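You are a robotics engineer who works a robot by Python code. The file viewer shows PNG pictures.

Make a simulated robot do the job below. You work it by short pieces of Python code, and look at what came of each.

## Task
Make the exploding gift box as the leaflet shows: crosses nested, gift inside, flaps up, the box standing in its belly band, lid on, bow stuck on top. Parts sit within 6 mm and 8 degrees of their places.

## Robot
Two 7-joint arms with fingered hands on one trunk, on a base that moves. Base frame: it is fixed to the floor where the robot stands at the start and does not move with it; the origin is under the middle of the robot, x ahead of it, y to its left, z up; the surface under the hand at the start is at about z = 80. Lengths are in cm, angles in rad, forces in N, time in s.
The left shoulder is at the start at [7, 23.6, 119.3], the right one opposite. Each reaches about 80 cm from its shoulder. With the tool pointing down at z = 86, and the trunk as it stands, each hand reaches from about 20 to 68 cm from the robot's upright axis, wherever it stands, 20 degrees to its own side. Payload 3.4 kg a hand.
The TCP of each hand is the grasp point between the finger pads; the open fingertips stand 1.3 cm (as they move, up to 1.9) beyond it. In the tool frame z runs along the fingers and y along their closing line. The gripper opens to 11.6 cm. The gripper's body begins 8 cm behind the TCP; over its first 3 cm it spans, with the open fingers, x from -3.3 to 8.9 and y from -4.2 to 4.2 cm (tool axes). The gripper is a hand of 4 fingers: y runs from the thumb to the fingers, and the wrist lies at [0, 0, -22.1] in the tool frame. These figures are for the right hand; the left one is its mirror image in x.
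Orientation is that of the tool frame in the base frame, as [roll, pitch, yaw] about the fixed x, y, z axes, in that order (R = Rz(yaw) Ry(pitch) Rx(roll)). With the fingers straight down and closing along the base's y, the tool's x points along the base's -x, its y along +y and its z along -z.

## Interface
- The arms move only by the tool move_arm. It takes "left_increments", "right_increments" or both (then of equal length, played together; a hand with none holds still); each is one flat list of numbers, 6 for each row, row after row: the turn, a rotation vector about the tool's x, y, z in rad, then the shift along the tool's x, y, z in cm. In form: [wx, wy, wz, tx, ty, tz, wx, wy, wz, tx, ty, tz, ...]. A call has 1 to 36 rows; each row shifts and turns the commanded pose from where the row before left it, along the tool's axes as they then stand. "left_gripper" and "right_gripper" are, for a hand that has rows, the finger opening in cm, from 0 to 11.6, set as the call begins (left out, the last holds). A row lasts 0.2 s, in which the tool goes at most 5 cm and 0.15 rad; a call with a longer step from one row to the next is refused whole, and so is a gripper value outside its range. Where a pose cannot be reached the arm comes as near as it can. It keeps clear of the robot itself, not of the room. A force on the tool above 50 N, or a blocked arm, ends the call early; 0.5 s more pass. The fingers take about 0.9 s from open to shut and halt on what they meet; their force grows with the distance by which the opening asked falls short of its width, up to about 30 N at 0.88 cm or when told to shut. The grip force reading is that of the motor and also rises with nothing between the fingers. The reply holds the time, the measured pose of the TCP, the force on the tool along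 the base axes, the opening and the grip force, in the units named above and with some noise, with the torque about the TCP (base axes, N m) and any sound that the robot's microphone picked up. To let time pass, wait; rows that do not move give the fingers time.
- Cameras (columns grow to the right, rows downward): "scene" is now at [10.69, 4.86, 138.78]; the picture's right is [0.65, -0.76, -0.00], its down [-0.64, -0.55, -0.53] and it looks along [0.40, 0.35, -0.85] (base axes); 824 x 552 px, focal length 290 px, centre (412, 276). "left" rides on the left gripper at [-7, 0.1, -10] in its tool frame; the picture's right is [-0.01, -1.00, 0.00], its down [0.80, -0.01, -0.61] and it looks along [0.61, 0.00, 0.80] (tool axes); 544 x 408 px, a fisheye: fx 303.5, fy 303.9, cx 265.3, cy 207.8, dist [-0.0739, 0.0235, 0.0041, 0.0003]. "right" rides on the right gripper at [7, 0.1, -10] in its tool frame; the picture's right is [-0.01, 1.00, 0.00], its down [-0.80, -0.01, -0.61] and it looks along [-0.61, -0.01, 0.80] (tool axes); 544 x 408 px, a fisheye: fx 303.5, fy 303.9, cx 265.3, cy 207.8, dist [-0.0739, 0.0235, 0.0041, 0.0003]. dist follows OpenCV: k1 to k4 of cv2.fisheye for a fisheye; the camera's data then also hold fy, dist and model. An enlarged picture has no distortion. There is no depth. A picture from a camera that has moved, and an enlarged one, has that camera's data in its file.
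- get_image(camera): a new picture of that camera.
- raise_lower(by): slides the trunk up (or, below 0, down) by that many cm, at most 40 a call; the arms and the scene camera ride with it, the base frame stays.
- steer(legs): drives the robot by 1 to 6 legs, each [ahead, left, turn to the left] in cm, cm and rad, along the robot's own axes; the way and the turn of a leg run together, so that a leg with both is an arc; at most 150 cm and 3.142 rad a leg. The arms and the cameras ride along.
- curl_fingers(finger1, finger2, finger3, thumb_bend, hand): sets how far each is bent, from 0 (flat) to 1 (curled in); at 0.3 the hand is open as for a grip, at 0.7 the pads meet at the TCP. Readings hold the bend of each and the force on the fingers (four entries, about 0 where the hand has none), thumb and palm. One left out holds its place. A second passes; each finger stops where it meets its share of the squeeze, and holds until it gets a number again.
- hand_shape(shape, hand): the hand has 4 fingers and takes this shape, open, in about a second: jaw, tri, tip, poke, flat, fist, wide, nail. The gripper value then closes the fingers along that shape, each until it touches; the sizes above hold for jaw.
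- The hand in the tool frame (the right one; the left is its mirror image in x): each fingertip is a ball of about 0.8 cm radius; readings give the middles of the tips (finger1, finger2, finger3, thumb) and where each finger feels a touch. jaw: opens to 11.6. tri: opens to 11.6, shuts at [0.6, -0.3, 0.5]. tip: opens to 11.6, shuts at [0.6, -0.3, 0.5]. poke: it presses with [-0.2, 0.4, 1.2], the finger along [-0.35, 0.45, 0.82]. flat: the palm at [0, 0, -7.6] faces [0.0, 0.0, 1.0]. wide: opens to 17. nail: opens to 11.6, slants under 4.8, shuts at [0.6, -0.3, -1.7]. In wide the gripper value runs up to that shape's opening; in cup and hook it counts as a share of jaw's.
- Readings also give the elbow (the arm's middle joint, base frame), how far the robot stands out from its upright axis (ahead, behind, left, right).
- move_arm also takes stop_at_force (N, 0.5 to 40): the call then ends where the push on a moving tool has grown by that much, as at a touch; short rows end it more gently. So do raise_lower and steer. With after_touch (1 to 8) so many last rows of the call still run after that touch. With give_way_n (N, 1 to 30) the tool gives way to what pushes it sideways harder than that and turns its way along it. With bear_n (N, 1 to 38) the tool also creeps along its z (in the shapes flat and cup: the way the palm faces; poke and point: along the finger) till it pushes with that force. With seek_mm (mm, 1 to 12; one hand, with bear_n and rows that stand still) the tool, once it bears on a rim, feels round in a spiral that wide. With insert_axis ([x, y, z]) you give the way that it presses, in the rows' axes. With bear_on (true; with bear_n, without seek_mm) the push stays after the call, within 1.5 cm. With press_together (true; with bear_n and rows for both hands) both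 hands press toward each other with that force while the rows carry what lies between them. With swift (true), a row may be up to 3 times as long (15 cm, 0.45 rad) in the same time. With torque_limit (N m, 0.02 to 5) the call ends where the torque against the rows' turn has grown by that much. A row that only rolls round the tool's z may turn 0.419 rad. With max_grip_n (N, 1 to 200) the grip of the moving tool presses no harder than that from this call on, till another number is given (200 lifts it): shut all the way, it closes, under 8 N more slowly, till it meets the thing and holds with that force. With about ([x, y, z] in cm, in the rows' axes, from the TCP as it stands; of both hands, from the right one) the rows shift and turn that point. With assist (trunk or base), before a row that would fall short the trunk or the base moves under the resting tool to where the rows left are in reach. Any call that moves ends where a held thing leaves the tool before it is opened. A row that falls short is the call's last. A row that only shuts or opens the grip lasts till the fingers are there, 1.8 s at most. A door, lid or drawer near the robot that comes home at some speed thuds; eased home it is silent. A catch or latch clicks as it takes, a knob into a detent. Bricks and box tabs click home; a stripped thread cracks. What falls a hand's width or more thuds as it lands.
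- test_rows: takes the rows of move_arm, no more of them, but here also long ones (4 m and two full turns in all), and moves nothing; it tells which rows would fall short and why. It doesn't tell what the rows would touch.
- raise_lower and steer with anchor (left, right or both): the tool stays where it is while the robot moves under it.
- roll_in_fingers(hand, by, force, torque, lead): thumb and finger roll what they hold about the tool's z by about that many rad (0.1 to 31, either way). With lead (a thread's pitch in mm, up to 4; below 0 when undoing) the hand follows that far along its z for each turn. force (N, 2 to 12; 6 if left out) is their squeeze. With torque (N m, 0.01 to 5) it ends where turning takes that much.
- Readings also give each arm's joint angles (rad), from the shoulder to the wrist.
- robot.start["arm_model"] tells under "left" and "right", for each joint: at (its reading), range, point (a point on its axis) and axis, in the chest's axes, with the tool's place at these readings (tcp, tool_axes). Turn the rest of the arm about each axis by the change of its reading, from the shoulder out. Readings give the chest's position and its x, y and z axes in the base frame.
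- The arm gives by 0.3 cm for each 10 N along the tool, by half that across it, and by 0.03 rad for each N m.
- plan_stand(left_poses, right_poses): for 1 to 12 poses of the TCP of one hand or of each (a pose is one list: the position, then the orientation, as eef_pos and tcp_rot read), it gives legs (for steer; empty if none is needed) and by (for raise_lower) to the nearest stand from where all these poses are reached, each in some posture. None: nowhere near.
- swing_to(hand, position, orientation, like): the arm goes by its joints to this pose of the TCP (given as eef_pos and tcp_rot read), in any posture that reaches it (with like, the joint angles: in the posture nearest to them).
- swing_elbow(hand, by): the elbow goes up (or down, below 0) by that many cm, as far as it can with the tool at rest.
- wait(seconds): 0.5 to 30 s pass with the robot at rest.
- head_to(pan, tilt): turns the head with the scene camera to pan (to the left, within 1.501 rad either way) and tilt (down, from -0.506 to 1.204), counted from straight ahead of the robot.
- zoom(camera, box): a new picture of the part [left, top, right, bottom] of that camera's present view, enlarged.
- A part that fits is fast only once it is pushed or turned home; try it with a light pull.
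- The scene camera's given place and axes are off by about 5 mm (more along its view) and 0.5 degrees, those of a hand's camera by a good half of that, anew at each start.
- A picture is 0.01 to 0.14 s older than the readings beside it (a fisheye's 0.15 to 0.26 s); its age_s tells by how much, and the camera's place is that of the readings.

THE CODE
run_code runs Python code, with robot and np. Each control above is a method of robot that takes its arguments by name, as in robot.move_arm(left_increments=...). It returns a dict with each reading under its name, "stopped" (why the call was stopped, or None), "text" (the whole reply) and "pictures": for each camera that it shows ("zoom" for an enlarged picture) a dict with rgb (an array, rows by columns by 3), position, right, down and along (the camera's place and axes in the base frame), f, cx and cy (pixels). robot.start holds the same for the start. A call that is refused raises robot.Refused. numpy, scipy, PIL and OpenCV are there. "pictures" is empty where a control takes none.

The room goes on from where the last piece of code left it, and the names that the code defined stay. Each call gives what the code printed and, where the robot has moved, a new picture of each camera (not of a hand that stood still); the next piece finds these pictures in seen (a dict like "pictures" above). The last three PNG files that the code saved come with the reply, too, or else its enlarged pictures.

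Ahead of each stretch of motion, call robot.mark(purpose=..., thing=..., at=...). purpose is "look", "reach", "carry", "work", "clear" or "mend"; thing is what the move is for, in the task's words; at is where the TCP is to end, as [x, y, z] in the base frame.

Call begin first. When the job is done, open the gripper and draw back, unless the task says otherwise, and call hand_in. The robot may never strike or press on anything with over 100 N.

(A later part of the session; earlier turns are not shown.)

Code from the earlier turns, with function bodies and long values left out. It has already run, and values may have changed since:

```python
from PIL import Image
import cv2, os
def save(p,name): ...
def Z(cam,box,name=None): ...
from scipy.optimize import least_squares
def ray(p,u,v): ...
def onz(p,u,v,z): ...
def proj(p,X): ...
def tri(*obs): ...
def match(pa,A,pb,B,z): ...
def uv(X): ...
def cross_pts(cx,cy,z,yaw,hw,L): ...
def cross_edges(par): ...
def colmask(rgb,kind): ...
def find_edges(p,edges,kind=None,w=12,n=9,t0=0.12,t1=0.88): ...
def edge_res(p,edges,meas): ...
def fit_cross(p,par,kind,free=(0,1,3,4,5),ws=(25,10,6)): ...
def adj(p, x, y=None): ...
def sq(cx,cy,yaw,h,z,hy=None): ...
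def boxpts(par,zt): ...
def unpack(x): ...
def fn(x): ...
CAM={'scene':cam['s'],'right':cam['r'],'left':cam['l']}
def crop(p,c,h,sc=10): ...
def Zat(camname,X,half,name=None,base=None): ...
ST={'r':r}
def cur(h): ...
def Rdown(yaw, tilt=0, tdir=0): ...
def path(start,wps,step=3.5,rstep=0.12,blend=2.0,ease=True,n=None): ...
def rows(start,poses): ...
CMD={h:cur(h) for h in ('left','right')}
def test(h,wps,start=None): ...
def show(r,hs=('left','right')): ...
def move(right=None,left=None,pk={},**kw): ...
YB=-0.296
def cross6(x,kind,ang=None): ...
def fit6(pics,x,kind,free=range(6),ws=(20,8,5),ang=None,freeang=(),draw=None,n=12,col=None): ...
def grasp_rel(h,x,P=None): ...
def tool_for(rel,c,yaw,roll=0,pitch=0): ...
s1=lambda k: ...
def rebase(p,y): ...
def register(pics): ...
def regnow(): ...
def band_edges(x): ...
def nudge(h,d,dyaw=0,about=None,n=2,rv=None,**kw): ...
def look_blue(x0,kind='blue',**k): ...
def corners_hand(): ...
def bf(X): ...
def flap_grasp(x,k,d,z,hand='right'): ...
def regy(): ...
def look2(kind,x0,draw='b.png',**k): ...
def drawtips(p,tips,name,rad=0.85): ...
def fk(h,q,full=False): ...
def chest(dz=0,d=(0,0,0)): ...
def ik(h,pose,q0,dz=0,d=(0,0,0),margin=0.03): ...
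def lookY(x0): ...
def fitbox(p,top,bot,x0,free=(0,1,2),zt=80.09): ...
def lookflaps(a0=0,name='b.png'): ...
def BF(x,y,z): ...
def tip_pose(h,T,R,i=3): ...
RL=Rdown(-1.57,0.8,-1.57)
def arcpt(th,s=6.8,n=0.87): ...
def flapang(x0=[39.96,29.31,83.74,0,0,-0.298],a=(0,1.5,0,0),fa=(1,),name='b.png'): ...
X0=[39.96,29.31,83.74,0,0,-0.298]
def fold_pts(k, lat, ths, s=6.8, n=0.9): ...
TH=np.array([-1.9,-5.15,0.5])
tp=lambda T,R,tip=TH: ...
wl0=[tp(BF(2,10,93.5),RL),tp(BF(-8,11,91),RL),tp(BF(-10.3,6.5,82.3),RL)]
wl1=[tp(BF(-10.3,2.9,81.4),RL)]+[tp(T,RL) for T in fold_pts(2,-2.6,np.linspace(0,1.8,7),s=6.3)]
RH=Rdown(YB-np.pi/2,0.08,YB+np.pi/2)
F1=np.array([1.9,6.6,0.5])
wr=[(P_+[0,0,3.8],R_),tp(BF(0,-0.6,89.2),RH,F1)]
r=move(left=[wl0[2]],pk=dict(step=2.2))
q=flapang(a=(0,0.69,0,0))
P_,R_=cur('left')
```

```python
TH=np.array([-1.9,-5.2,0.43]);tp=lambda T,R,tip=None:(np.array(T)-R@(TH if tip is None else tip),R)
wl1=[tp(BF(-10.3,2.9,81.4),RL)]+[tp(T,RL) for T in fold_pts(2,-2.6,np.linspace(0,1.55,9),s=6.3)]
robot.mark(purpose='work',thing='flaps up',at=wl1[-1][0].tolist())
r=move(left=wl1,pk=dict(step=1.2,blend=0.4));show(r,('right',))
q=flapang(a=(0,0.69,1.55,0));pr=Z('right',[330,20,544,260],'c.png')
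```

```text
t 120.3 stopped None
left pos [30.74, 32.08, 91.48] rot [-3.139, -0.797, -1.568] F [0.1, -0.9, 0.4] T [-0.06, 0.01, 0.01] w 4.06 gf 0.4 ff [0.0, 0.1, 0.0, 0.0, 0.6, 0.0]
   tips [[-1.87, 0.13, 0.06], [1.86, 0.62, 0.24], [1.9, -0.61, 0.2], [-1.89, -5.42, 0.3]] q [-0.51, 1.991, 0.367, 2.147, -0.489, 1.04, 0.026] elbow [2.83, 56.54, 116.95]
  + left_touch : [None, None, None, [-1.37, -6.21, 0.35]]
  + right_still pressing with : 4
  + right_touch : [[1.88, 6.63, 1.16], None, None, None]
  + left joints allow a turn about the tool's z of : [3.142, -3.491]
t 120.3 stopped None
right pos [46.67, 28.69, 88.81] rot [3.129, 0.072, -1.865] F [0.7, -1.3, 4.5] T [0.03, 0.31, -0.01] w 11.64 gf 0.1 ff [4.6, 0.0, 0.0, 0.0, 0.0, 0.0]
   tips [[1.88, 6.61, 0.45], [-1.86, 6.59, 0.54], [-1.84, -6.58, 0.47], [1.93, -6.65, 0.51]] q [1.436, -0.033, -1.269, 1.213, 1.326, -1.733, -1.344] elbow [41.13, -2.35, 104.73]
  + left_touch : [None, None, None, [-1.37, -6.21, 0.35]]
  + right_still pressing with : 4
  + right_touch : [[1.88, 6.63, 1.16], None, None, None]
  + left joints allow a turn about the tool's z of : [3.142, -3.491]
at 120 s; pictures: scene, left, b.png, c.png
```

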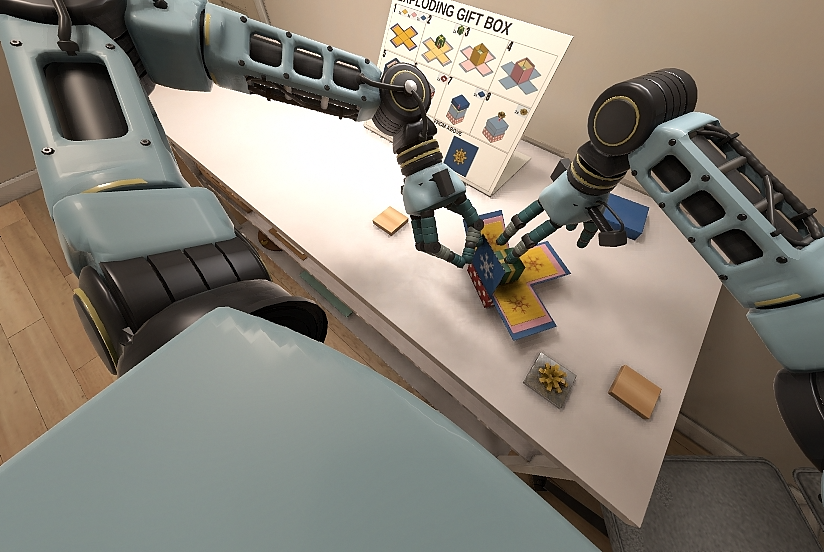

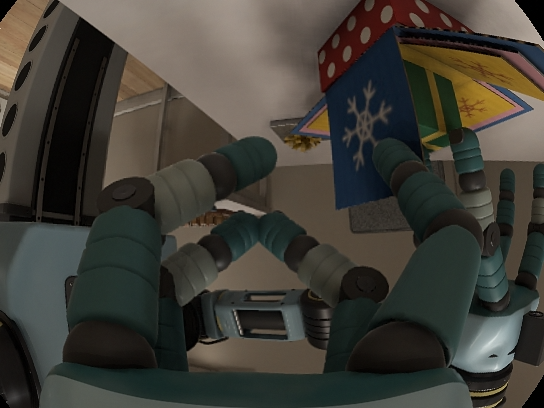

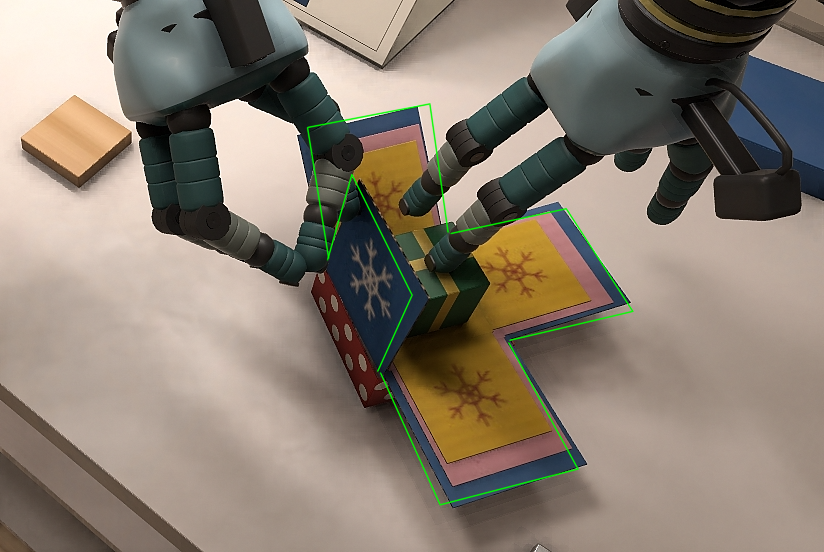

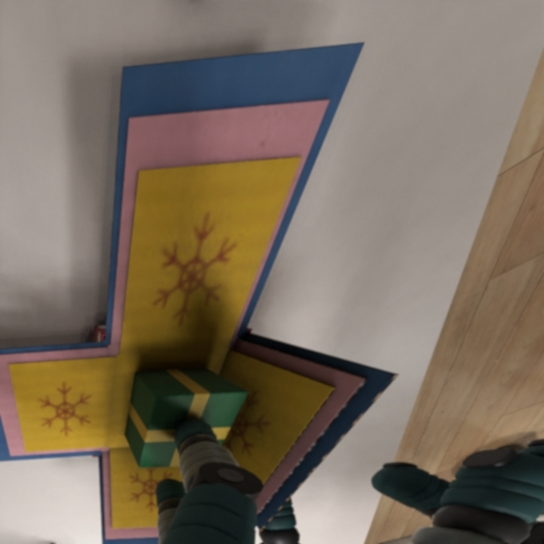

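```python
q=adj(Z('scene',[415,175,585,355]),CAM['scene'])
def fitfold(q,x0,ang,kind='blue',fa=(0,1,2,3),free=(0,1,5),ws=(14,8,4),draw=None):
    x=np.array(x0,float);free=list(free);ang=np.array(ang,float);fa=list(fa)
    for w in ws:
        M=find_edges(q,cross6(x,kind,ang),kind,w,n=14)
        def fn(y):
            a=ang.copy();c=x.copy();c[free]=y[:len(free)];a[fa]=y[len(free):]
            return np.r_[edge_res(q,cross6(c,kind,a),M),(a-ang)*3]
        s=least_squares(fn,np.r_[x[free],ang[fa]],loss='cauchy',f_scale=0.7);x[free]=s.x[:len(free)];ang[fa]=s.x[len(free):]
    print(kind,np.round(x,3).tolist(),np.round(ang,3).tolist(),len(M),round(float(np.median(abs(s.fun))),2))
    if draw:
        im=q['rgb'].copy()
        for A,B in cross6(x,kind,ang):
            a_,b_=proj(q,[A,B]);cv2.line(im,tuple(int(v) for v in (a_-.5)*16),tuple(int(v) for v in (b_-.5)*16),(0,255,0),1,cv2.LINE_AA,4)
        Image.fromarray(im).save(draw)
    return x,ang
xb,ab=fitfold(q,[39.96,29.31,83.74,0,0,-0.262],(0,0.66,1.66,0))
xp,_=fitfold(q,[40.06,29.15,83.83,0,0,-0.268],(0,0.66,1.66,0),'pink');xy_,_=fitfold(q,[40.0,29.22,83.92,0,0,-0.268],(0,0.66,1.66,0),'yellow')
qq=adj(Z('scene',[455,245,550,320],'b.png'),CAM['scene'])
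pr=adj(Z('right',[280,10,350,70],'a.png'),CAM['right']);pr2=adj(Z('right',[275,140,345,210],'c.png'),CAM['right'])
```

```text
blue [39.763, 29.191, 83.74, 0.0, 0.0, -0.242] [0.026, 0.674, 1.627, 0.023] 107 0.17
pink [39.953, 29.127, 83.83, 0.0, 0.0, -0.246] [0.004, 0.614, 1.614, -0.001] 97 0.28
yellow [39.875, 29.235, 83.92, 0.0, 0.0, -0.246] [0.007, 0.478, 1.631, -0.002] 85 0.13
at 120 s; pictures: b.png, a.png, c.png
```

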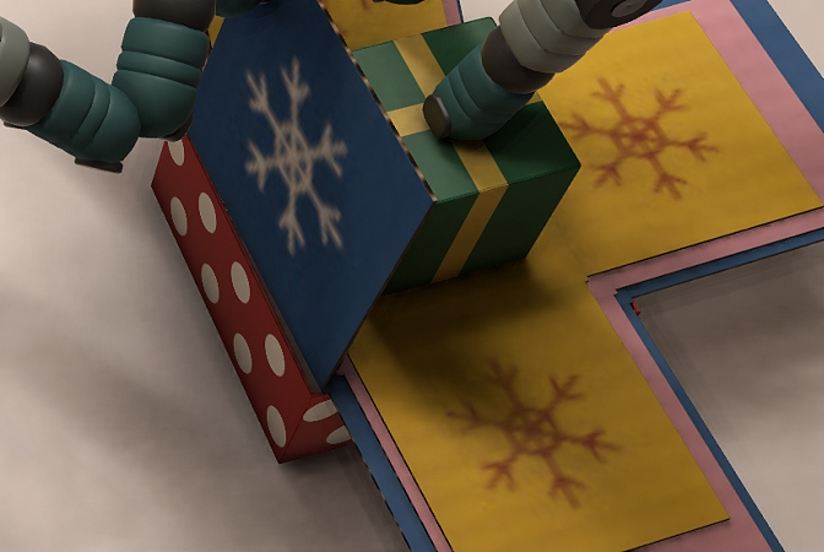

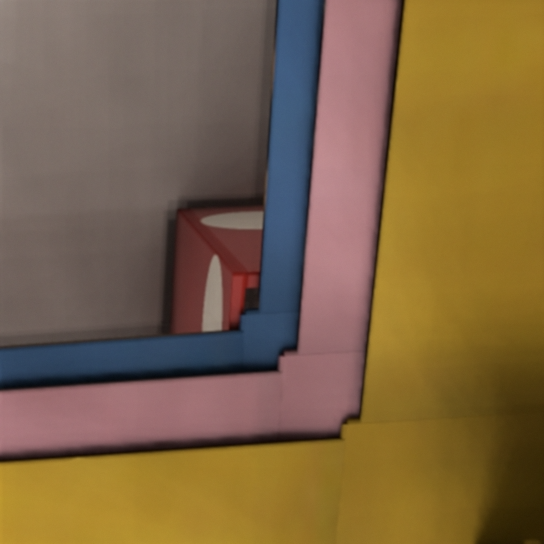

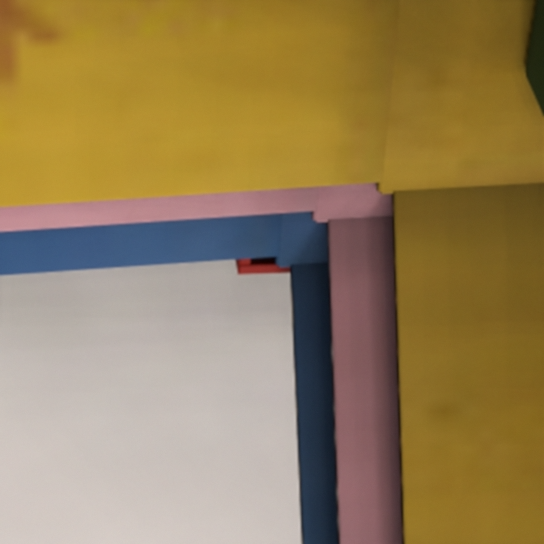

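```python
BAND=[40.03,29.306,-0.296,4.179,3.546]
bd=fitbox(qq,[(641,311)],[(151,186),(281,463)],BAND,zt=80.09)
print([np.round(bf(onz(qq,*p_,80.09)),2) for p_ in [(151.5,186.5),(281.5,463.5)]],np.round(bf(onz(qq,641.5,311.5,83.63)),2))
for nm,pp_,pt,z in [('band outer C/D',pr,(232,274),83.63),('base corner',pr,(241,315),83.74),('band outer D/A',pr2,(238,274),83.63),('base corner',pr2,(280,266),83.74)]:
    print(nm,np.round(bf(onz(pp_,*pt,z)),2))
print(np.round(bf(xb[:3]),2))
```

```text
[39.926 29.27  -0.272  4.179  3.546 80.09 ] [3, 5, 6] rms 0.85
[array([-4.39,  4.04, 80.09]), array([-4.13, -4.33, 80.09])] [ 4.17 -4.17 83.63]
band outer C/D [ 4.17 -4.1  83.63]
base corner [ 4.09 -3.84 83.74]
band outer D/A [ 3.97  4.32 83.63]
base corner [ 3.63  4.16 83.74]
[-0.22 -0.19 83.74]
at 120 s; pictures: none, as the robot has not moved
```

```python
r=move(left=[tp(T,RL) for T in fold_pts(2,-2.6,[1.6,1.66],s=6.3)],pk=dict(n=3,blend=0.1));show(r,('right',))
q=adj(Z('scene',[415,175,585,355]),CAM['scene'])
xb,ab=fitfold(q,xb,(0,0.66,1.72,0),draw='b.png')
```

```text
t 121.7 stopped None
left pos [31.47, 31.99, 91.57] rot [-3.141, -0.797, -1.568] F [-1.1, 0.1, -0.1] T [-0.02, 0.03, 0.03] w 4.13 gf 0.3 ff [0.1, 0.0, 0.0, 0.0, 0.7, 0.0]
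   tips [[-1.87, 0.13, 0.06], [1.86, 0.62, 0.24], [1.9, -0.61, 0.2], [-2.41, -5.52, -0.11]] q [-0.545, 2.021, 0.396, 2.128, -0.464, 1.028, 0.016] elbow [3.68, 56.68, 117.28]
  + left_touch : [None, None, None, [-2.07, -6.47, 0.03]]
  + right_still pressing with : 4
  + right_touch : [[1.91, 6.64, 0.96], None, None, None]
  + left joints allow a turn about the tool's z of : [3.142, -3.491]
t 121.7 stopped None
right pos [46.64, 28.69, 88.84] rot [3.129, 0.072, -1.865] F [-1.3, -0.5, 3.8] T [-0.01, 0.25, 0.03] w 11.57 gf 0.1 ff [3.5, 0.0, 0.1, 0.0, 0.1, 0.0]
   tips [[1.85, 6.54, 0.46], [-1.86, 6.59, 0.54], [-1.84, -6.58, 0.47], [1.93, -6.65, 0.51]] q [1.436, -0.033, -1.269, 1.215, 1.326, -1.731, -1.344] elbow [41.13, -2.35, 104.73]
  + left_touch : [None, None, None, [-2.07, -6.47, 0.03]]
  + right_still pressing with : 4
  + right_touch : [[1.91, 6.64, 0.96], None, None, None]
  + left joints allow a turn about the tool's z of : [3.142, -3.491]
blue [39.78, 29.197, 83.74, 0.0, 0.0, -0.242] [0.026, 0.676, 1.73, 0.022] 107 0.15
at 122 s; pictures: scene, left, b.png
```

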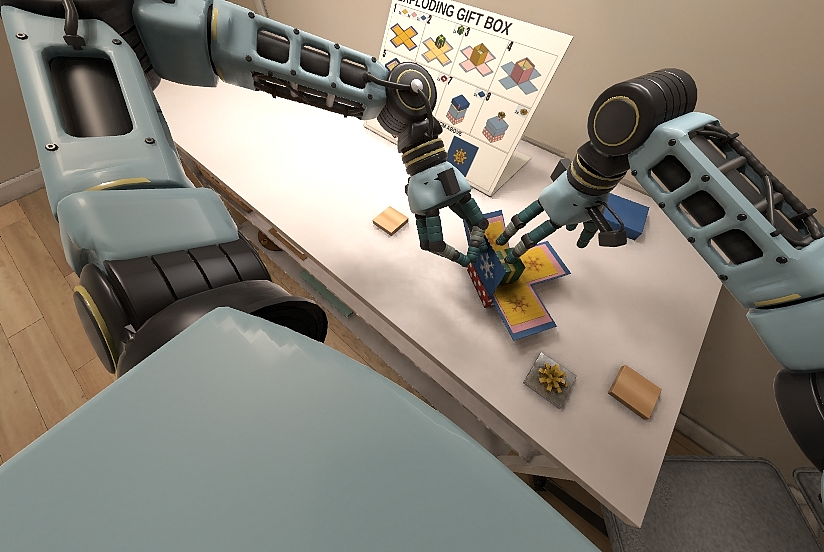

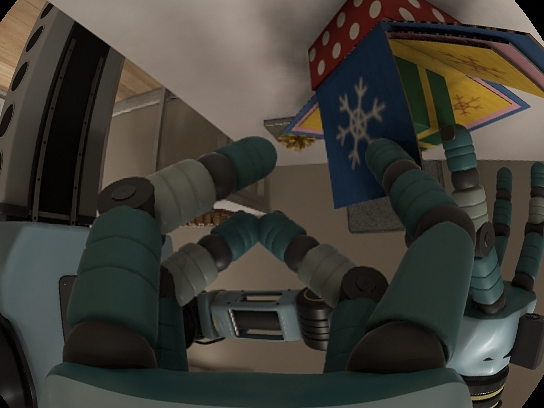

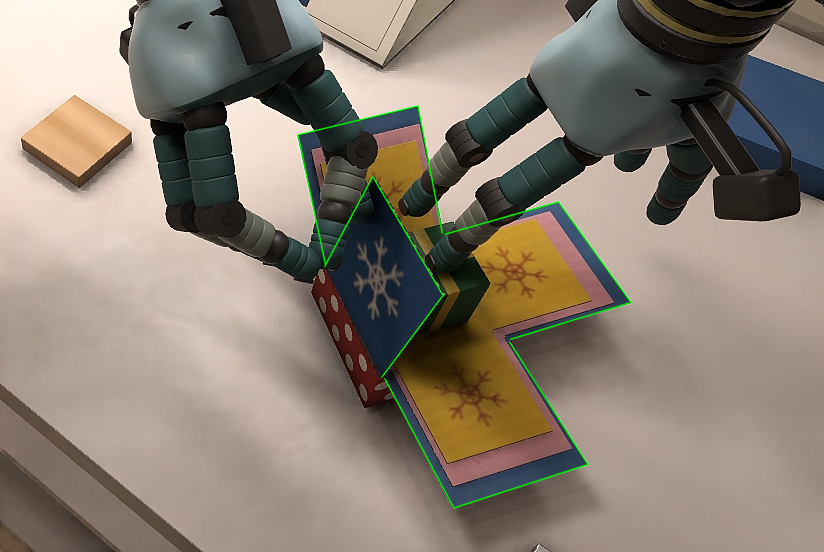

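```python
w=[tp(T,RL) for T in fold_pts(2,-2.8,np.linspace(1.5,0.7,5),s=6.5)]
robot.mark(purpose='clear',thing='flaps',at=w[-1][0].tolist())
r=move(left=w,pk=dict(step=1.4,blend=0.4));show(r,('right',))
q=adj(Z('scene',[415,175,585,355]),CAM['scene'])
xb,ab=fitfold(q,xb,(0,0.66,0.9,0),draw='b.png',ws=(25,14,8,4))
```

```text
t 125.1 stopped None
left pos [26.39, 33.61, 88.6] rot [-3.139, -0.797, -1.568] F [0.0, -0.5, -0.1] T [0.01, -0.01, 0.03] w 3.74 gf 0.0 ff [0.0, 0.0, 0.0, 0.0, 0.1, 0.1]
   tips [[-1.87, 0.13, 0.06], [1.86, 0.62, 0.24], [1.9, -0.61, 0.2], [-1.86, -5.07, 0.53]] q [-0.148, 1.712, -0.014, 2.248, -0.75, 1.148, 0.11] elbow [-2.28, 57.73, 110.65]
  + right_still pressing with : 4
  + right_touch : [[1.93, 6.63, 1.14], None, None, None]
  + left joints allow a turn about the tool's z of : [3.316, -3.665]
t 125.1 stopped None
right pos [46.67, 28.68, 88.88] rot [3.127, 0.069, -1.866] F [0.0, -0.2, 4.1] T [0.02, 0.26, 0.03] w 11.6 gf 0.0 ff [4.4, 0.1, 0.0, 0.0, 0.0, 0.1]
   tips [[1.93, 6.55, 0.49], [-1.86, 6.59, 0.54], [-1.84, -6.58, 0.47], [1.93, -6.65, 0.51]] q [1.438, -0.033, -1.267, 1.211, 1.328, -1.733, -1.344] elbow [41.69, -2.3, 104.62]
  + right_still pressing with : 4
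  + right_touch : [[1.93, 6.63, 1.14], None, None, None]
  + left joints allow a turn about the tool's z of : [3.316, -3.665]
blue [39.776, 29.179, 83.74, 0.0, 0.0, -0.244] [-0.101, 0.652, -0.622, 0.331] 63 0.09
at 125 s; pictures: scene, left, b.png
```

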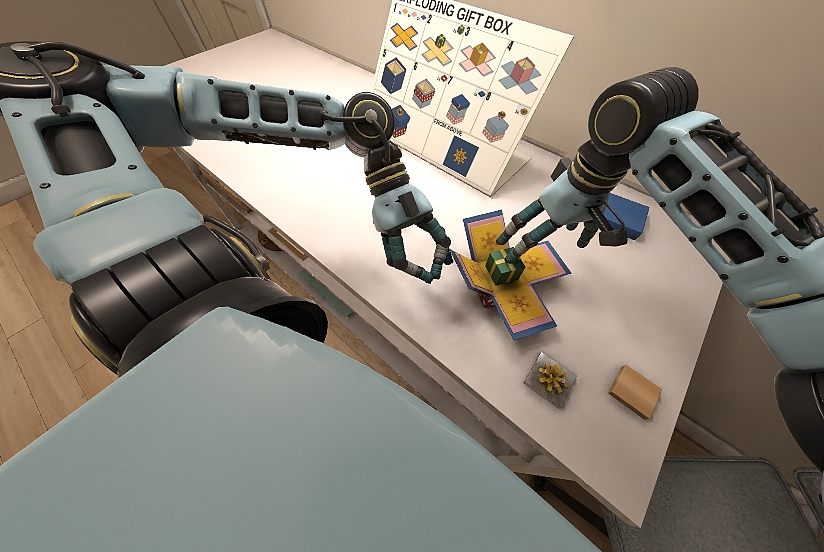

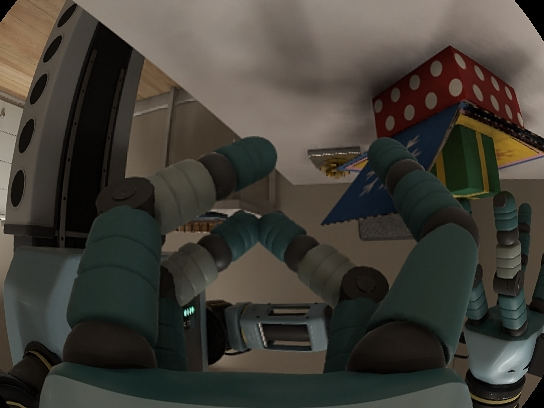

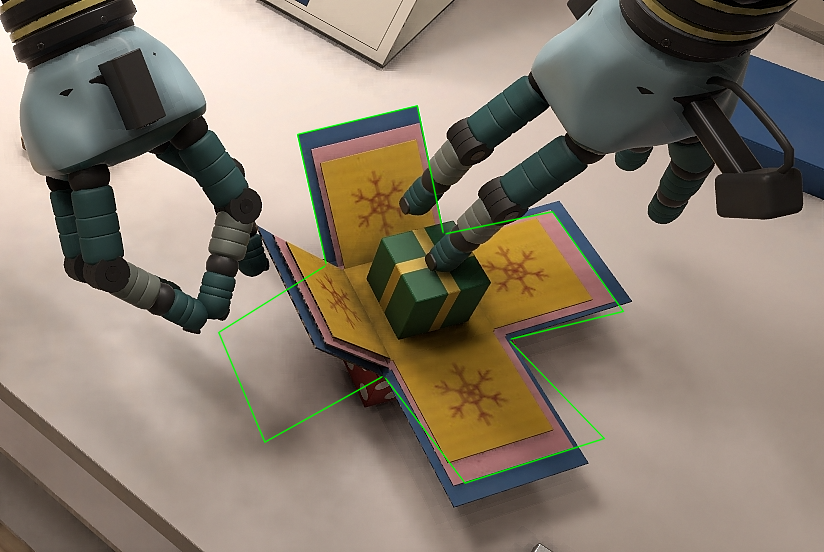

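```python
XB=np.array([39.78,29.19,83.74,0,0,-0.243])
def flap_angle(q,k,corner,px,x=None):
    x=XB if x is None else x;best=[]
    for a in np.arange(-0.2,2,0.005):
        ang=np.zeros(4);ang[k]=a;E=cross6(x,'blue',ang)[3*k+1];best.append((np.linalg.norm(proj(q,E[corner])[0]-px),a))
    return np.round(min(best),2)
print(flap_angle(q,2,1,(316,347)),flap_angle(q,2,0,(258,230)),flap_angle(q,1,1,(299,134)))
YB=-0.243;C0=np.array([39.8,29.2,0]);EX=np.array([np.cos(YB),np.sin(YB),0]);EY=np.array([-np.sin(YB),np.cos(YB),0])
def bf(X): X=np.array(X)-C0;return np.array([X@EX,X@EY,X[2]])
GC=np.array([39.93,29.22,0])
RHL=Rdown(YB-np.pi/2,0.25,YB-np.pi/2);F3L=np.array([1.9,-6.6,0.5])
wl=[tp(BF(-9.5,7.5,88),RL),tp(BF(-7,8.5,94),RL),tp(GC+[0,1,92],RHL,F3L),tp(GC+[0,0,89.1],RHL,F3L)]
test('left',wl)
THR=np.array([1.9,-5.2,0.43])
RC=Rdown(YB-np.pi/2,0.85,YB+np.pi/2)
wC=[tp(BF(-1.2,-15,86),RC,THR),tp(BF(-1.2,-10.9,81.4),RC,THR)]+[tp(T,RC,THR) for T in fold_pts(3,-1.2,np.linspace(0,1.65,6),s=6.6)]
test('right',wC)
for az in (2.0,2.2,2.4):
    RD=Rdown(az+np.pi,0.85,az)
    wD=[tp(BF(13,-4,85),RD,THR),tp(BF(10.9,-1.5,81.4),RD,THR)]+[tp(T,RD,THR) for T in fold_pts(0,-1.5,np.linspace(0,1.65,6),s=6.6)]
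    print(az);test('right',wC[-1:]+wD)
```

```text
[0.35 0.87] [4.37 0.85] [0.14 0.68]
every row is in reach
left fingertips at the last pose, as now bent (base frame): [[34.3, 34.5, 88.6], [32.9, 30.9, 89.2], [34.1, 30.7, 89.3], [39.3, 33.0, 88.1]]
right hand would fall short: row 1, 2, 4, 5 (row 1: joint 4 at its end (1 is at the shoulder); short by 4.0 cm and 0.14 rad; another posture of the arm reaches the last pose; with assist the robot looks for a place from which the rows are in reach)
right fingertips at the last pose, as now bent (base frame): [[26.0, 28.1, 90.0], [26.6, 30.5, 92.8], [39.4, 27.3, 93.0], [38.9, 24.9, 90.0]]
2.0
every row is in reach
right fingertips at the last pose, as now bent (base frame): [[32.8, 21.8, 90.0], [31.7, 24.1, 92.8], [43.8, 29.5, 93.0], [44.9, 27.3, 90.1]]
2.2
every row is in reach
right fingertips at the last pose, as now bent (base frame): [[34.0, 19.7, 90.0], [32.5, 21.8, 92.8], [43.2, 29.5, 93.0], [44.7, 27.6, 90.1]]
2.4
every row is in reach
right fingertips at the last pose, as now bent (base frame): [[35.5, 18.0, 90.0], [33.7, 19.7, 92.9], [42.6, 29.3, 93.0], [44.5, 27.8, 90.1]]
at 125 s; pictures: scene
```

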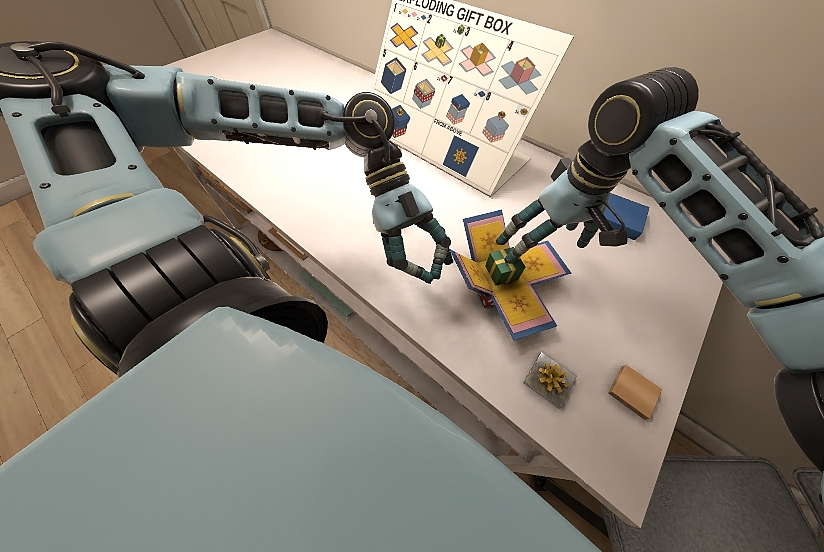

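```python
g=fitbox(q,[(382,238),(490,280),(399,304)],[(401,338),(469,324),(367,275)],[39.93,29.22,YB+np.pi/2,2.175,3.895],zt=83.93)
GC=np.array([g[0],g[1],0])
azD=2.4;RD=Rdown(azD+np.pi,0.85,azD)
P_,R_=cur('right');CMD['right']=(P_,R_)
wr=[(P_+[0.5,-0.3,4],R_),tp(BF(15,-5,91),Rdown(azD+np.pi-0.2,0.6,azD-0.2),THR)]
test('right',wr)
robot.mark(purpose='reach',thing='flaps',at=wr[-1][0].tolist())
r=move(left=wl[:2],right=wr,pk=dict(step=2.2,rstep=0.11,blend=1.0))
r=robot.curl_fingers(hand='right',finger1=0.74,finger2=0.74,finger3=0.74,thumb_bend=0.4);ST['r']=r;print(r['right_bend'],r['right_fingertips'])
q=adj(Z('scene',[415,175,585,355],'b.png'),CAM['scene'])
```

```text
[39.724 29.236  1.254  2.175  3.895 83.93 ] [0, 2, 1, 5, 6, 4] rms 4.83
every row is in reach
right fingertips at the last pose, as now bent (base frame): [[43.6, 13.8, 90.8], [41.7, 16.3, 92.9], [52.5, 24.0, 93.2], [54.4, 21.6, 91.0]]
t 128.2 stopped None
right pos [48.22, 18.85, 92.32] rot [-3.127, 0.598, -0.937] F [-0.4, 0.0, -0.2] T [-0.04, 0.0, -0.01] w 11.59 gf 0.0 ff [0.0, 0.0, 0.0, 0.0, 0.1, 0.0]
   tips [[1.93, 6.55, 0.49], [-1.86, 6.59, 0.54], [-1.84, -6.58, 0.47], [1.93, -6.65, 0.51]] q [1.176, 0.487, -0.942, 1.593, 1.676, -1.606, -2.436] elbow [43.02, -17.38, 99.18]
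left pos [29.68, 38.13, 95.57] rot [-3.139, -0.797, -1.568] F [0.3, -0.6, -0.4] T [-0.02, 0.02, 0.04] w 3.74 gf 0.0 ff [0.1, 0.1, 0.0, 0.0, 0.1, 0.1]
   tips [[-1.87, 0.13, 0.06], [1.86, 0.62, 0.24], [1.9, -0.61, 0.2], [-1.86, -5.07, 0.53]] q [-0.265, 1.864, 0.243, 2.025, -0.522, 1.316, 0.03] elbow [-0.49, 57.24, 114.9]
  + left joints allow a turn about the tool's z of : [3.142, -3.491]
  + right joints allow a turn about the tool's z of : [5.411, -0.524]
[0.69, 0.69, 0.69, 0.4] [[1.92, 1.0, 0.42], [-1.9, 0.96, 0.57], [-1.94, -1.01, 0.45], [1.87, -5.12, 0.52]]
at 130 s; pictures: scene, right, left, b.png
```

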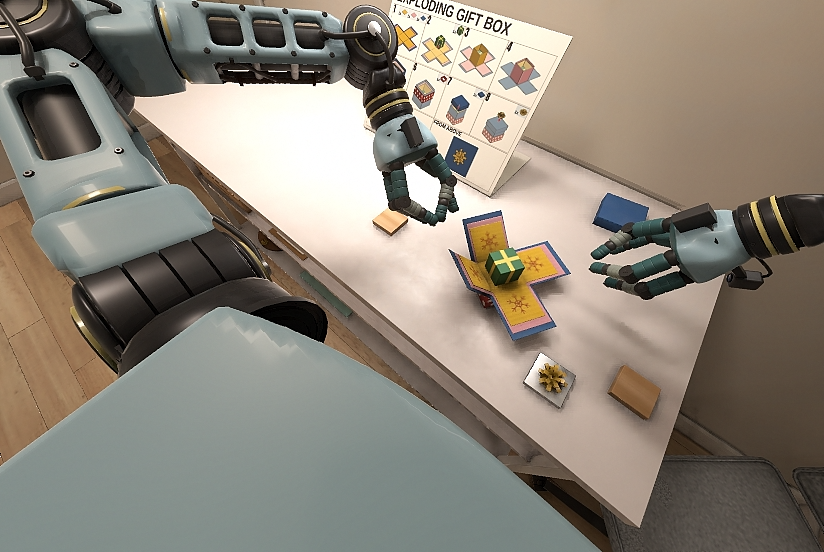

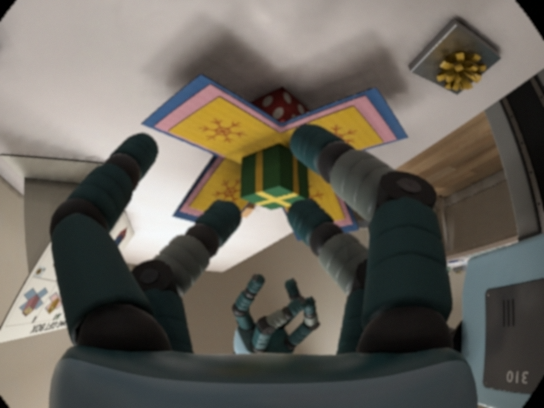

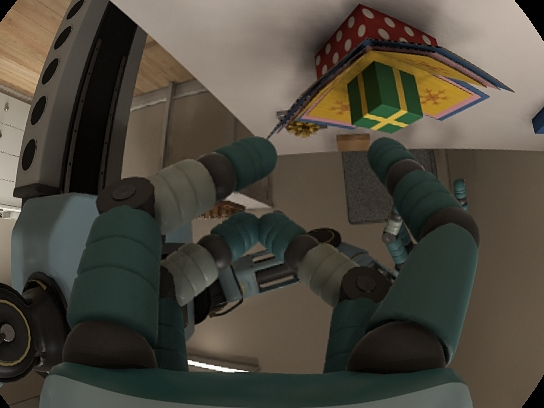

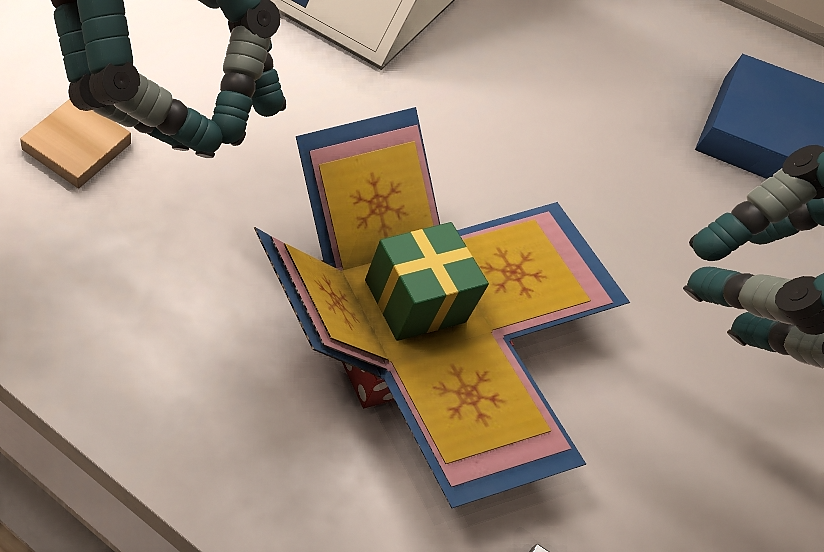

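```python
g=fitbox(q,[(381,240),(452,222),(488,282),(414,304)],[(398,339),(467,322),(364,280)],[39.93,29.22,YB+np.pi/2,2.175,3.895],zt=83.93)
GC=np.array([g[0],g[1],0]);print(bf(GC),g[2]-np.pi/2-YB)
THR=np.array([1.87,-5.15,0.5])
wl2=[tp(GC+[0,1,92.5],RHL,F3L),tp(GC+[0,0,89.15],RHL,F3L)]
wr2=[tp(BF(15.2,-3.8,85.5),RD,THR),tp(BF(13.1,-2.7,83.2),RD,THR)]
test('right',wr2)
robot.mark(purpose='reach',thing='gift',at=wl2[-1][0].tolist())
r=move(left=wl2,right=wr2,left_gripper=11.6,pk=dict(step=2.0,rstep=0.1,blend=1.0))
for h in ('left','right'):
    P_,R_=cur(h);print(h,[np.round(bf(P_+R_@t),2) for t in r[h+'_fingertips']])
q=adj(Z('scene',[415,175,625,375],'b.png'),CAM['scene'])
```

```text
[39.821 29.204  1.315  2.175  3.895 83.93 ] [0, 3, 2, 1, 5, 6, 4] rms 1.03
[0.019 0.009 0.   ] -0.013159928770402618
every row is in reach
right fingertips at the last pose, as now bent (base frame): [[47.9, 18.9, 83.1], [46.1, 20.6, 85.9], [47.3, 22.0, 85.9], [52.0, 23.3, 83.1]]
t 132.1 stopped None
right pos [47.95, 20.01, 84.86] rot [-3.124, 0.842, -0.731] F [0.8, 0.7, -0.6] T [-0.02, 0.0, -0.02] w 3.81 gf 0.0 ff [0.0, 0.0, 0.0, 0.0, 0.0, 0.0]
   tips [[1.86, 0.15, 0.09], [-1.9, 0.51, 0.28], [-1.91, -0.67, 0.23], [1.87, -5.12, 0.52]] q [1.009, 0.391, -0.923, 1.312, 1.78, -1.585, -2.885] elbow [41.54, -14.9, 95.08]
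left pos [33.92, 32.6, 89.0] rot [-3.14, -0.248, -1.815] F [0.5, -0.2, 0.3] T [-0.01, 0.0, -0.02] w 0.0 gf 0.1 ff [0.0, 0.0, 0.0, 0.1, 0.0, 0.0]
   tips [[-1.86, 1.14, -2.12], [1.96, 1.12, -2.09], [1.97, -1.18, -2.12], [-0.11, 0.1, 0.59]] q [-0.654, 2.363, 0.642, 2.124, -0.85, 1.047, 0.267] elbow [10.76, 52.33, 122.09]
  + left joints allow a turn about the tool's z of : [3.491, -2.793]
  + right joints allow a turn about the tool's z of : [6.283, 0.0]
left [array([-7.67,  4.21, 90.6 ]), array([-7.65,  0.5 , 91.51]), array([-5.35,  0.49, 91.54]), array([-6.62,  1.85, 88.4 ])]
right [array([11.09, -7.64, 83.41]), array([ 8.58, -6.71, 86.08]), array([ 9.17, -5.69, 86.14]), array([13.34, -2.86, 83.18])]
at 132 s; pictures: scene, right, left, b.png
```

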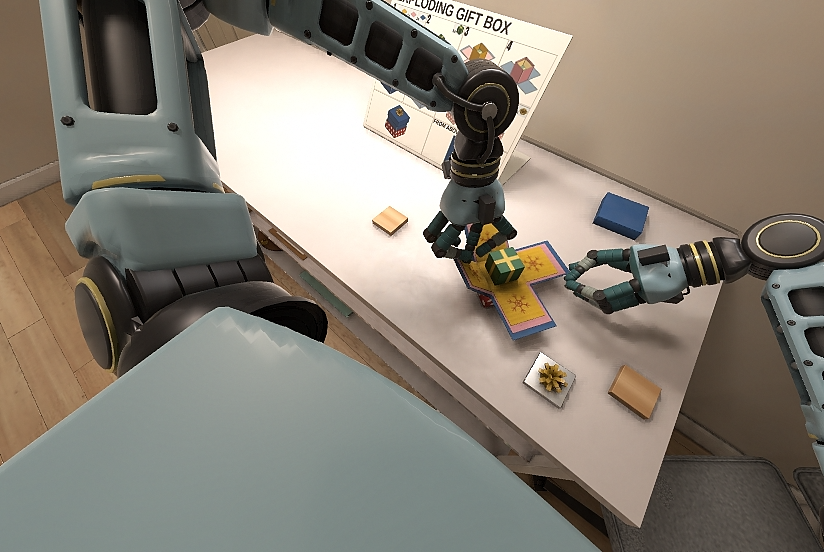

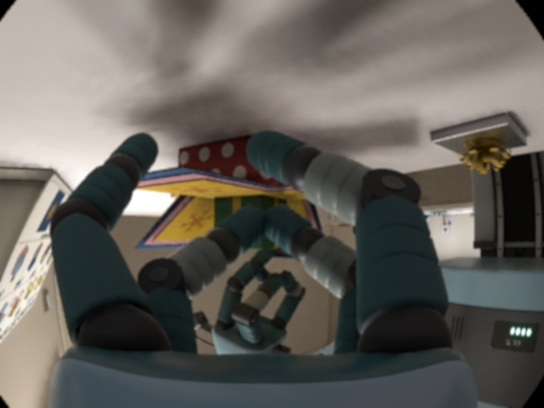

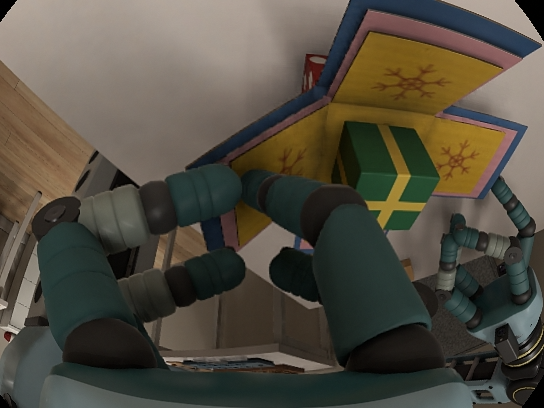

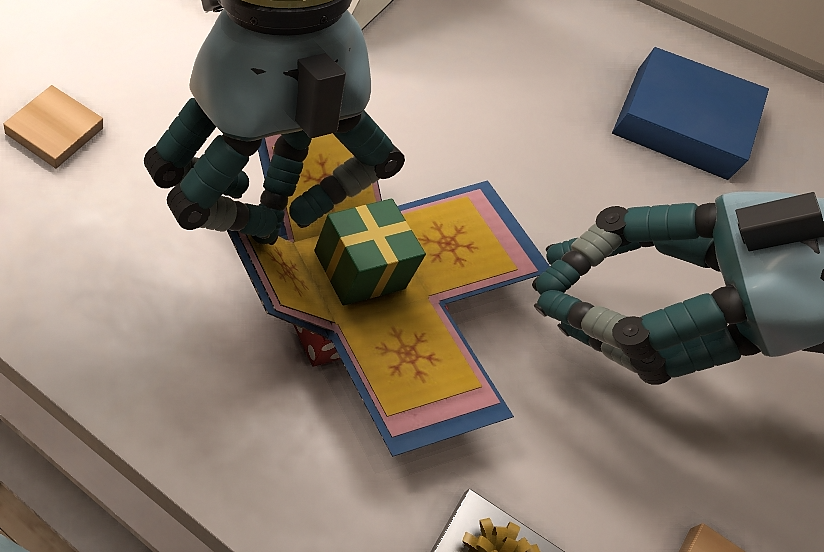

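```python
robot.mark(purpose='mend',thing='gift',at=wl2[-1][0].tolist())
P_,R_=CMD['left']
r=move(left=[(P_+[0,0,2.8],R_)],pk=dict(n=3))
r=robot.hand_shape(shape='jaw',hand='left');ST['r']=r;print(r['left_fingertips'],r['left_shape'])
if abs(r['left_fingertips'][2][1]+6.6)<0.4:
    r=move(left=[wl2[-1]],pk=dict(n=3))
P_,R_=cur('left');print([np.round(bf(P_+R_@t),2) for t in r['left_fingertips']])
q=adj(Z('scene',[415,175,625,375],'b.png'),CAM['scene'])
```

```text
t 133.2 stopped None
left pos [33.77, 32.6, 91.77] rot [-3.141, -0.25, -1.814] F [0.2, 0.0, -0.5] T [-0.02, -0.04, 0.0] w 0.0 gf 0.1 ff [0.1, 0.1, 0.0, 0.0, 0.0, 0.1]
   tips [[-1.86, 1.14, -2.12], [1.96, 1.12, -2.09], [1.97, -1.18, -2.12], [-0.11, 0.1, 0.59]] q [-0.597, 2.349, 0.668, 2.112, -0.801, 1.117, 0.264] elbow [9.68, 52.15, 122.96]
  + left joints allow a turn about the tool's z of : [3.491, -2.793]
[[-1.88, 6.17, 0.53], [1.91, 6.2, 0.51], [1.88, -6.19, 0.5], [-1.72, -6.33, 0.6]] jaw
[array([-12.83,   3.56,  90.78]), array([-12.86,  -0.11,  91.74]), array([-0.47, -0.09, 91.72]), array([-0.33,  3.38, 90.73])]
at 134 s; pictures: scene, left, b.png
```

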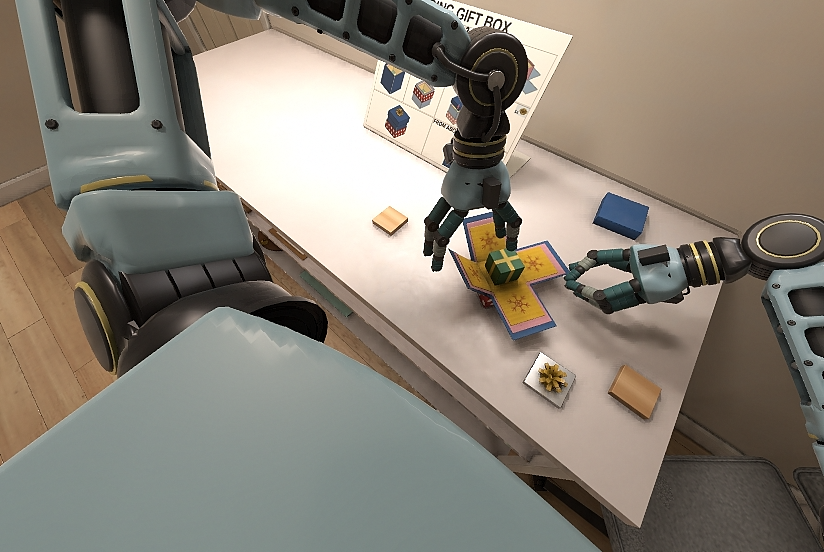

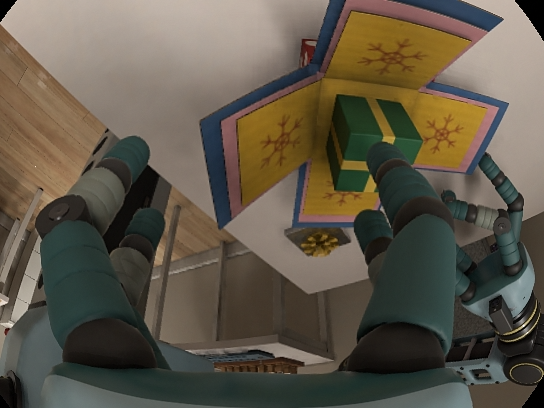

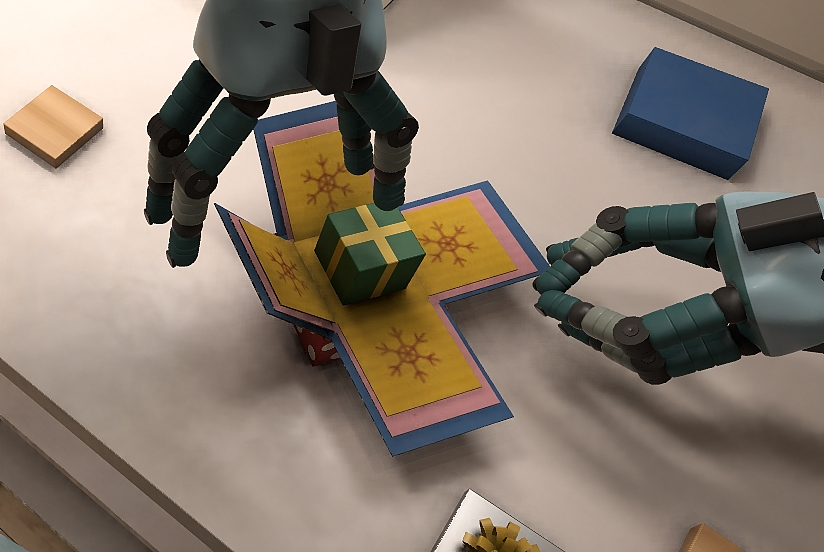

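```python
robot.mark(purpose='work',thing='gift',at=wl2[-1][0].tolist())
r=move(left=[tp(GC+[0,0,88.95],RHL,F3L)],pk=dict(n=4))
ax=(RHL.T@[0,0,-1.]).tolist()
try:
    r=robot.move_arm(left_increments=[0]*42,bear_n=6,bear_on=True,insert_axis=ax)
except robot.Refused as e:
    print('refused',e);r=robot.move_arm(left_increments=[0]*42,bear_n=5,bear_on=True)
ST['r']=r;show(r,('left',));CMD['left']=cur('left')
P_,R_=cur('left');print([np.round(bf(P_+R_@t),2) for t in r['left_fingertips']])
q=adj(Z('scene',[415,175,625,375],'b.png'),CAM['scene'])
```

```text
t 135.4 stopped None
left pos [33.89, 32.71, 88.83] rot [3.14, -0.25, -1.814] F [0.2, -0.1, 0.0] T [0.01, 0.01, -0.01] w 11.4 gf 0.0 ff [0.0, 0.1, 0.0, 0.0, 0.0, 0.0]
   tips [[-1.96, 6.56, 0.45], [1.93, 6.61, 0.41], [1.92, -6.6, 0.38], [-1.8, -6.62, 0.39]] q [-0.651, 2.368, 0.634, 2.126, -0.846, 1.038, 0.264] elbow [10.89, 52.25, 122.34]
  + left joints allow a turn about the tool's z of : [3.491, -2.793]
t 137.1 stopped None
left pos [33.84, 32.64, 88.31] rot [-3.132, -0.251, -1.819] F [-1.5, 0.5, 5.1] T [-0.2, -0.31, -0.03] w 11.4 gf 0.0 ff [0.0, 0.0, 4.7, 0.1, 0.1, 0.0]
   tips [[-1.96, 6.56, 0.45], [1.93, 6.61, 0.41], [1.87, -6.74, 0.42], [-1.8, -6.62, 0.39]] q [-0.661, 2.365, 0.623, 2.131, -0.86, 1.014, 0.26] elbow [10.94, 52.2, 122.24]
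  + left_mean force : [-0.5, 0.26, 2.35]
  + left_still pressing with : 6
  + left_touch : [None, None, [1.72, -6.9, 0.94], None]
  + right_mean force : [0.01, 0.01, 0.05]
  + left joints allow a turn about the tool's z of : [3.316, -2.793]
[array([-13.16,   3.71,  87.33]), array([-13.23,  -0.05,  88.33]), array([ 0.12, -0.03, 88.43]), array([ 0.02,  3.53, 87.55])]
at 137 s; pictures: scene, left, b.png
```

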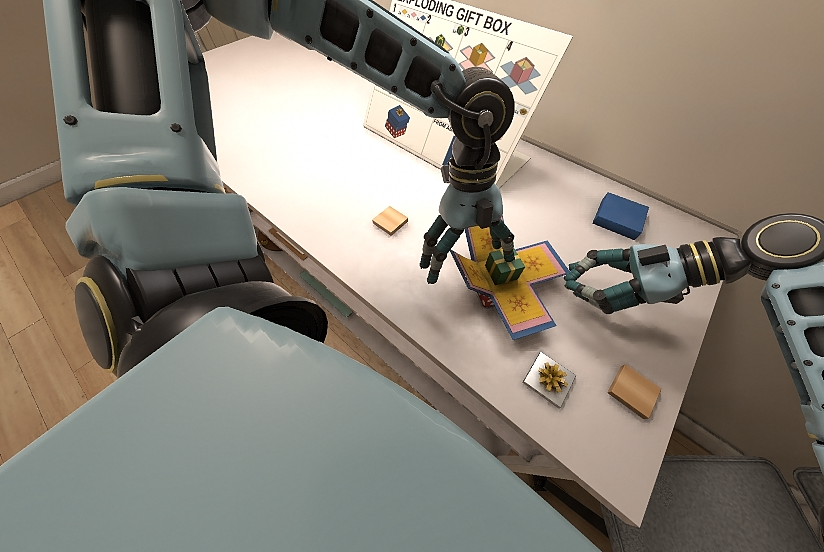

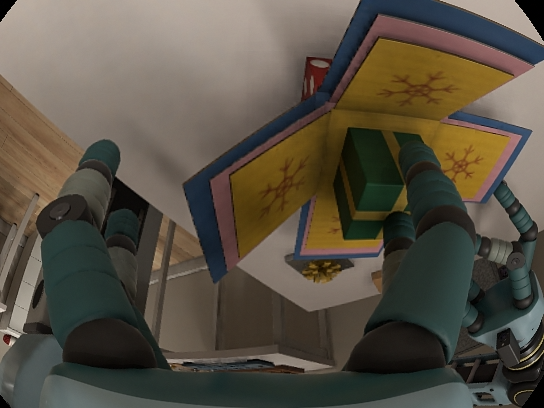

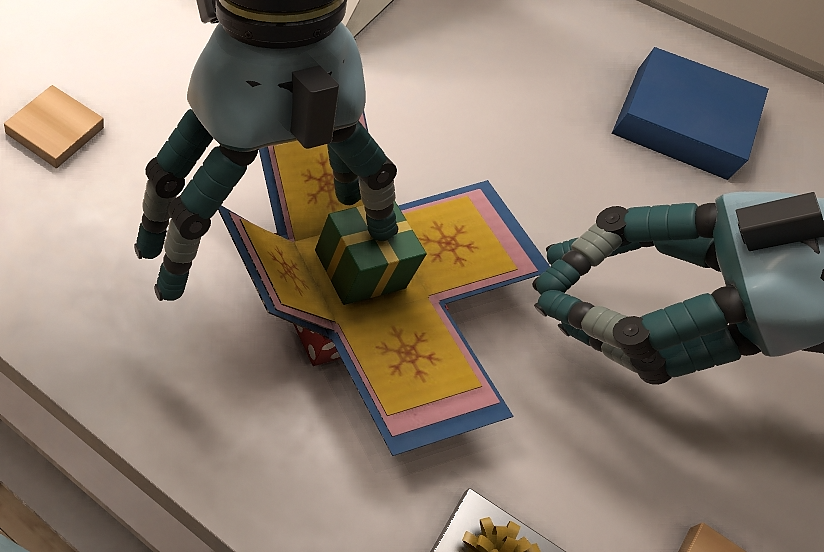

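```python
THR=np.array([1.87,-5.12,0.52])
def arc_way(k,lat0,lat1,th1,R,tip,n=9,s0=7.05,s1=6.5):
    return [tp(fold_pts(k,lat0+(lat1-lat0)*f,[th1*f],s=s0+(s1-s0)*min(1,f*2))[0],R,tip) for f in np.linspace(0,1,n)]
wD=[tp(BF(11.05,-1.6,81.35),RD,THR)]+arc_way(0,-1.6,-0.6,1.68,RD,THR)
test('right',wD)
robot.mark(purpose='work',thing='flaps up',at=wD[-1][0].tolist())
r=move(right=wD,pk=dict(step=1.2,blend=0.4));show(r,('left',))
q=adj(Z('scene',[415,175,585,355],'b.png'),CAM['scene']);pl=Z('left',[280,0,544,260],'c.png')
```

```text
every row is in reach
right fingertips at the last pose, as now bent (base frame): [[40.5, 23.5, 90.3], [38.2, 24.9, 93.0], [39.0, 25.8, 93.0], [43.8, 27.5, 90.1]]
t 140.7 stopped None
right pos [39.82, 24.32, 91.81] rot [-3.123, 0.84, -0.731] F [1.0, -0.3, 0.6] T [0.02, -0.02, -0.09] w 3.64 gf 0.1 ff [0.0, 0.1, 0.0, 0.0, 0.6, 0.0]
   tips [[1.86, 0.15, 0.09], [-1.9, 0.51, 0.28], [-1.91, -0.67, 0.23], [1.91, -5.0, 0.41]] q [1.044, 0.347, -0.93, 1.62, 1.77, -1.515, -2.531] elbow [41.71, -13.91, 96.02]
  + left_still pressing with : 6
  + left_touch : [None, None, [1.63, -6.98, 1.0], None]
  + right_touch : [None, None, None, [1.48, -4.68, 0.9]]
  + right joints allow a turn about the tool's z of : [5.934, -0.349]
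t 140.7 stopped None
left pos [33.87, 32.64, 88.29] rot [-3.127, -0.254, -1.818] F [0.3, 0.0, 5.4] T [-0.18, -0.33, 0.04] w 11.4 gf 0.1 ff [0.0, 0.1, 5.7, 0.0, 0.0, 0.0]
   tips [[-1.96, 6.56, 0.45], [1.93, 6.61, 0.41], [1.89, -6.62, 0.41], [-1.8, -6.62, 0.39]] q [-0.661, 2.363, 0.62, 2.135, -0.864, 1.007, 0.262] elbow [10.89, 52.12, 122.26]
  + left_still pressing with : 6
  + left_touch : [None, None, [1.63, -6.98, 1.0], None]
  + right_touch : [None, None, None, [1.48, -4.68, 0.9]]
  + right joints allow a turn about the tool's z of : [5.934, -0.349]
at 141 s; pictures: scene, right, b.png, c.png
```

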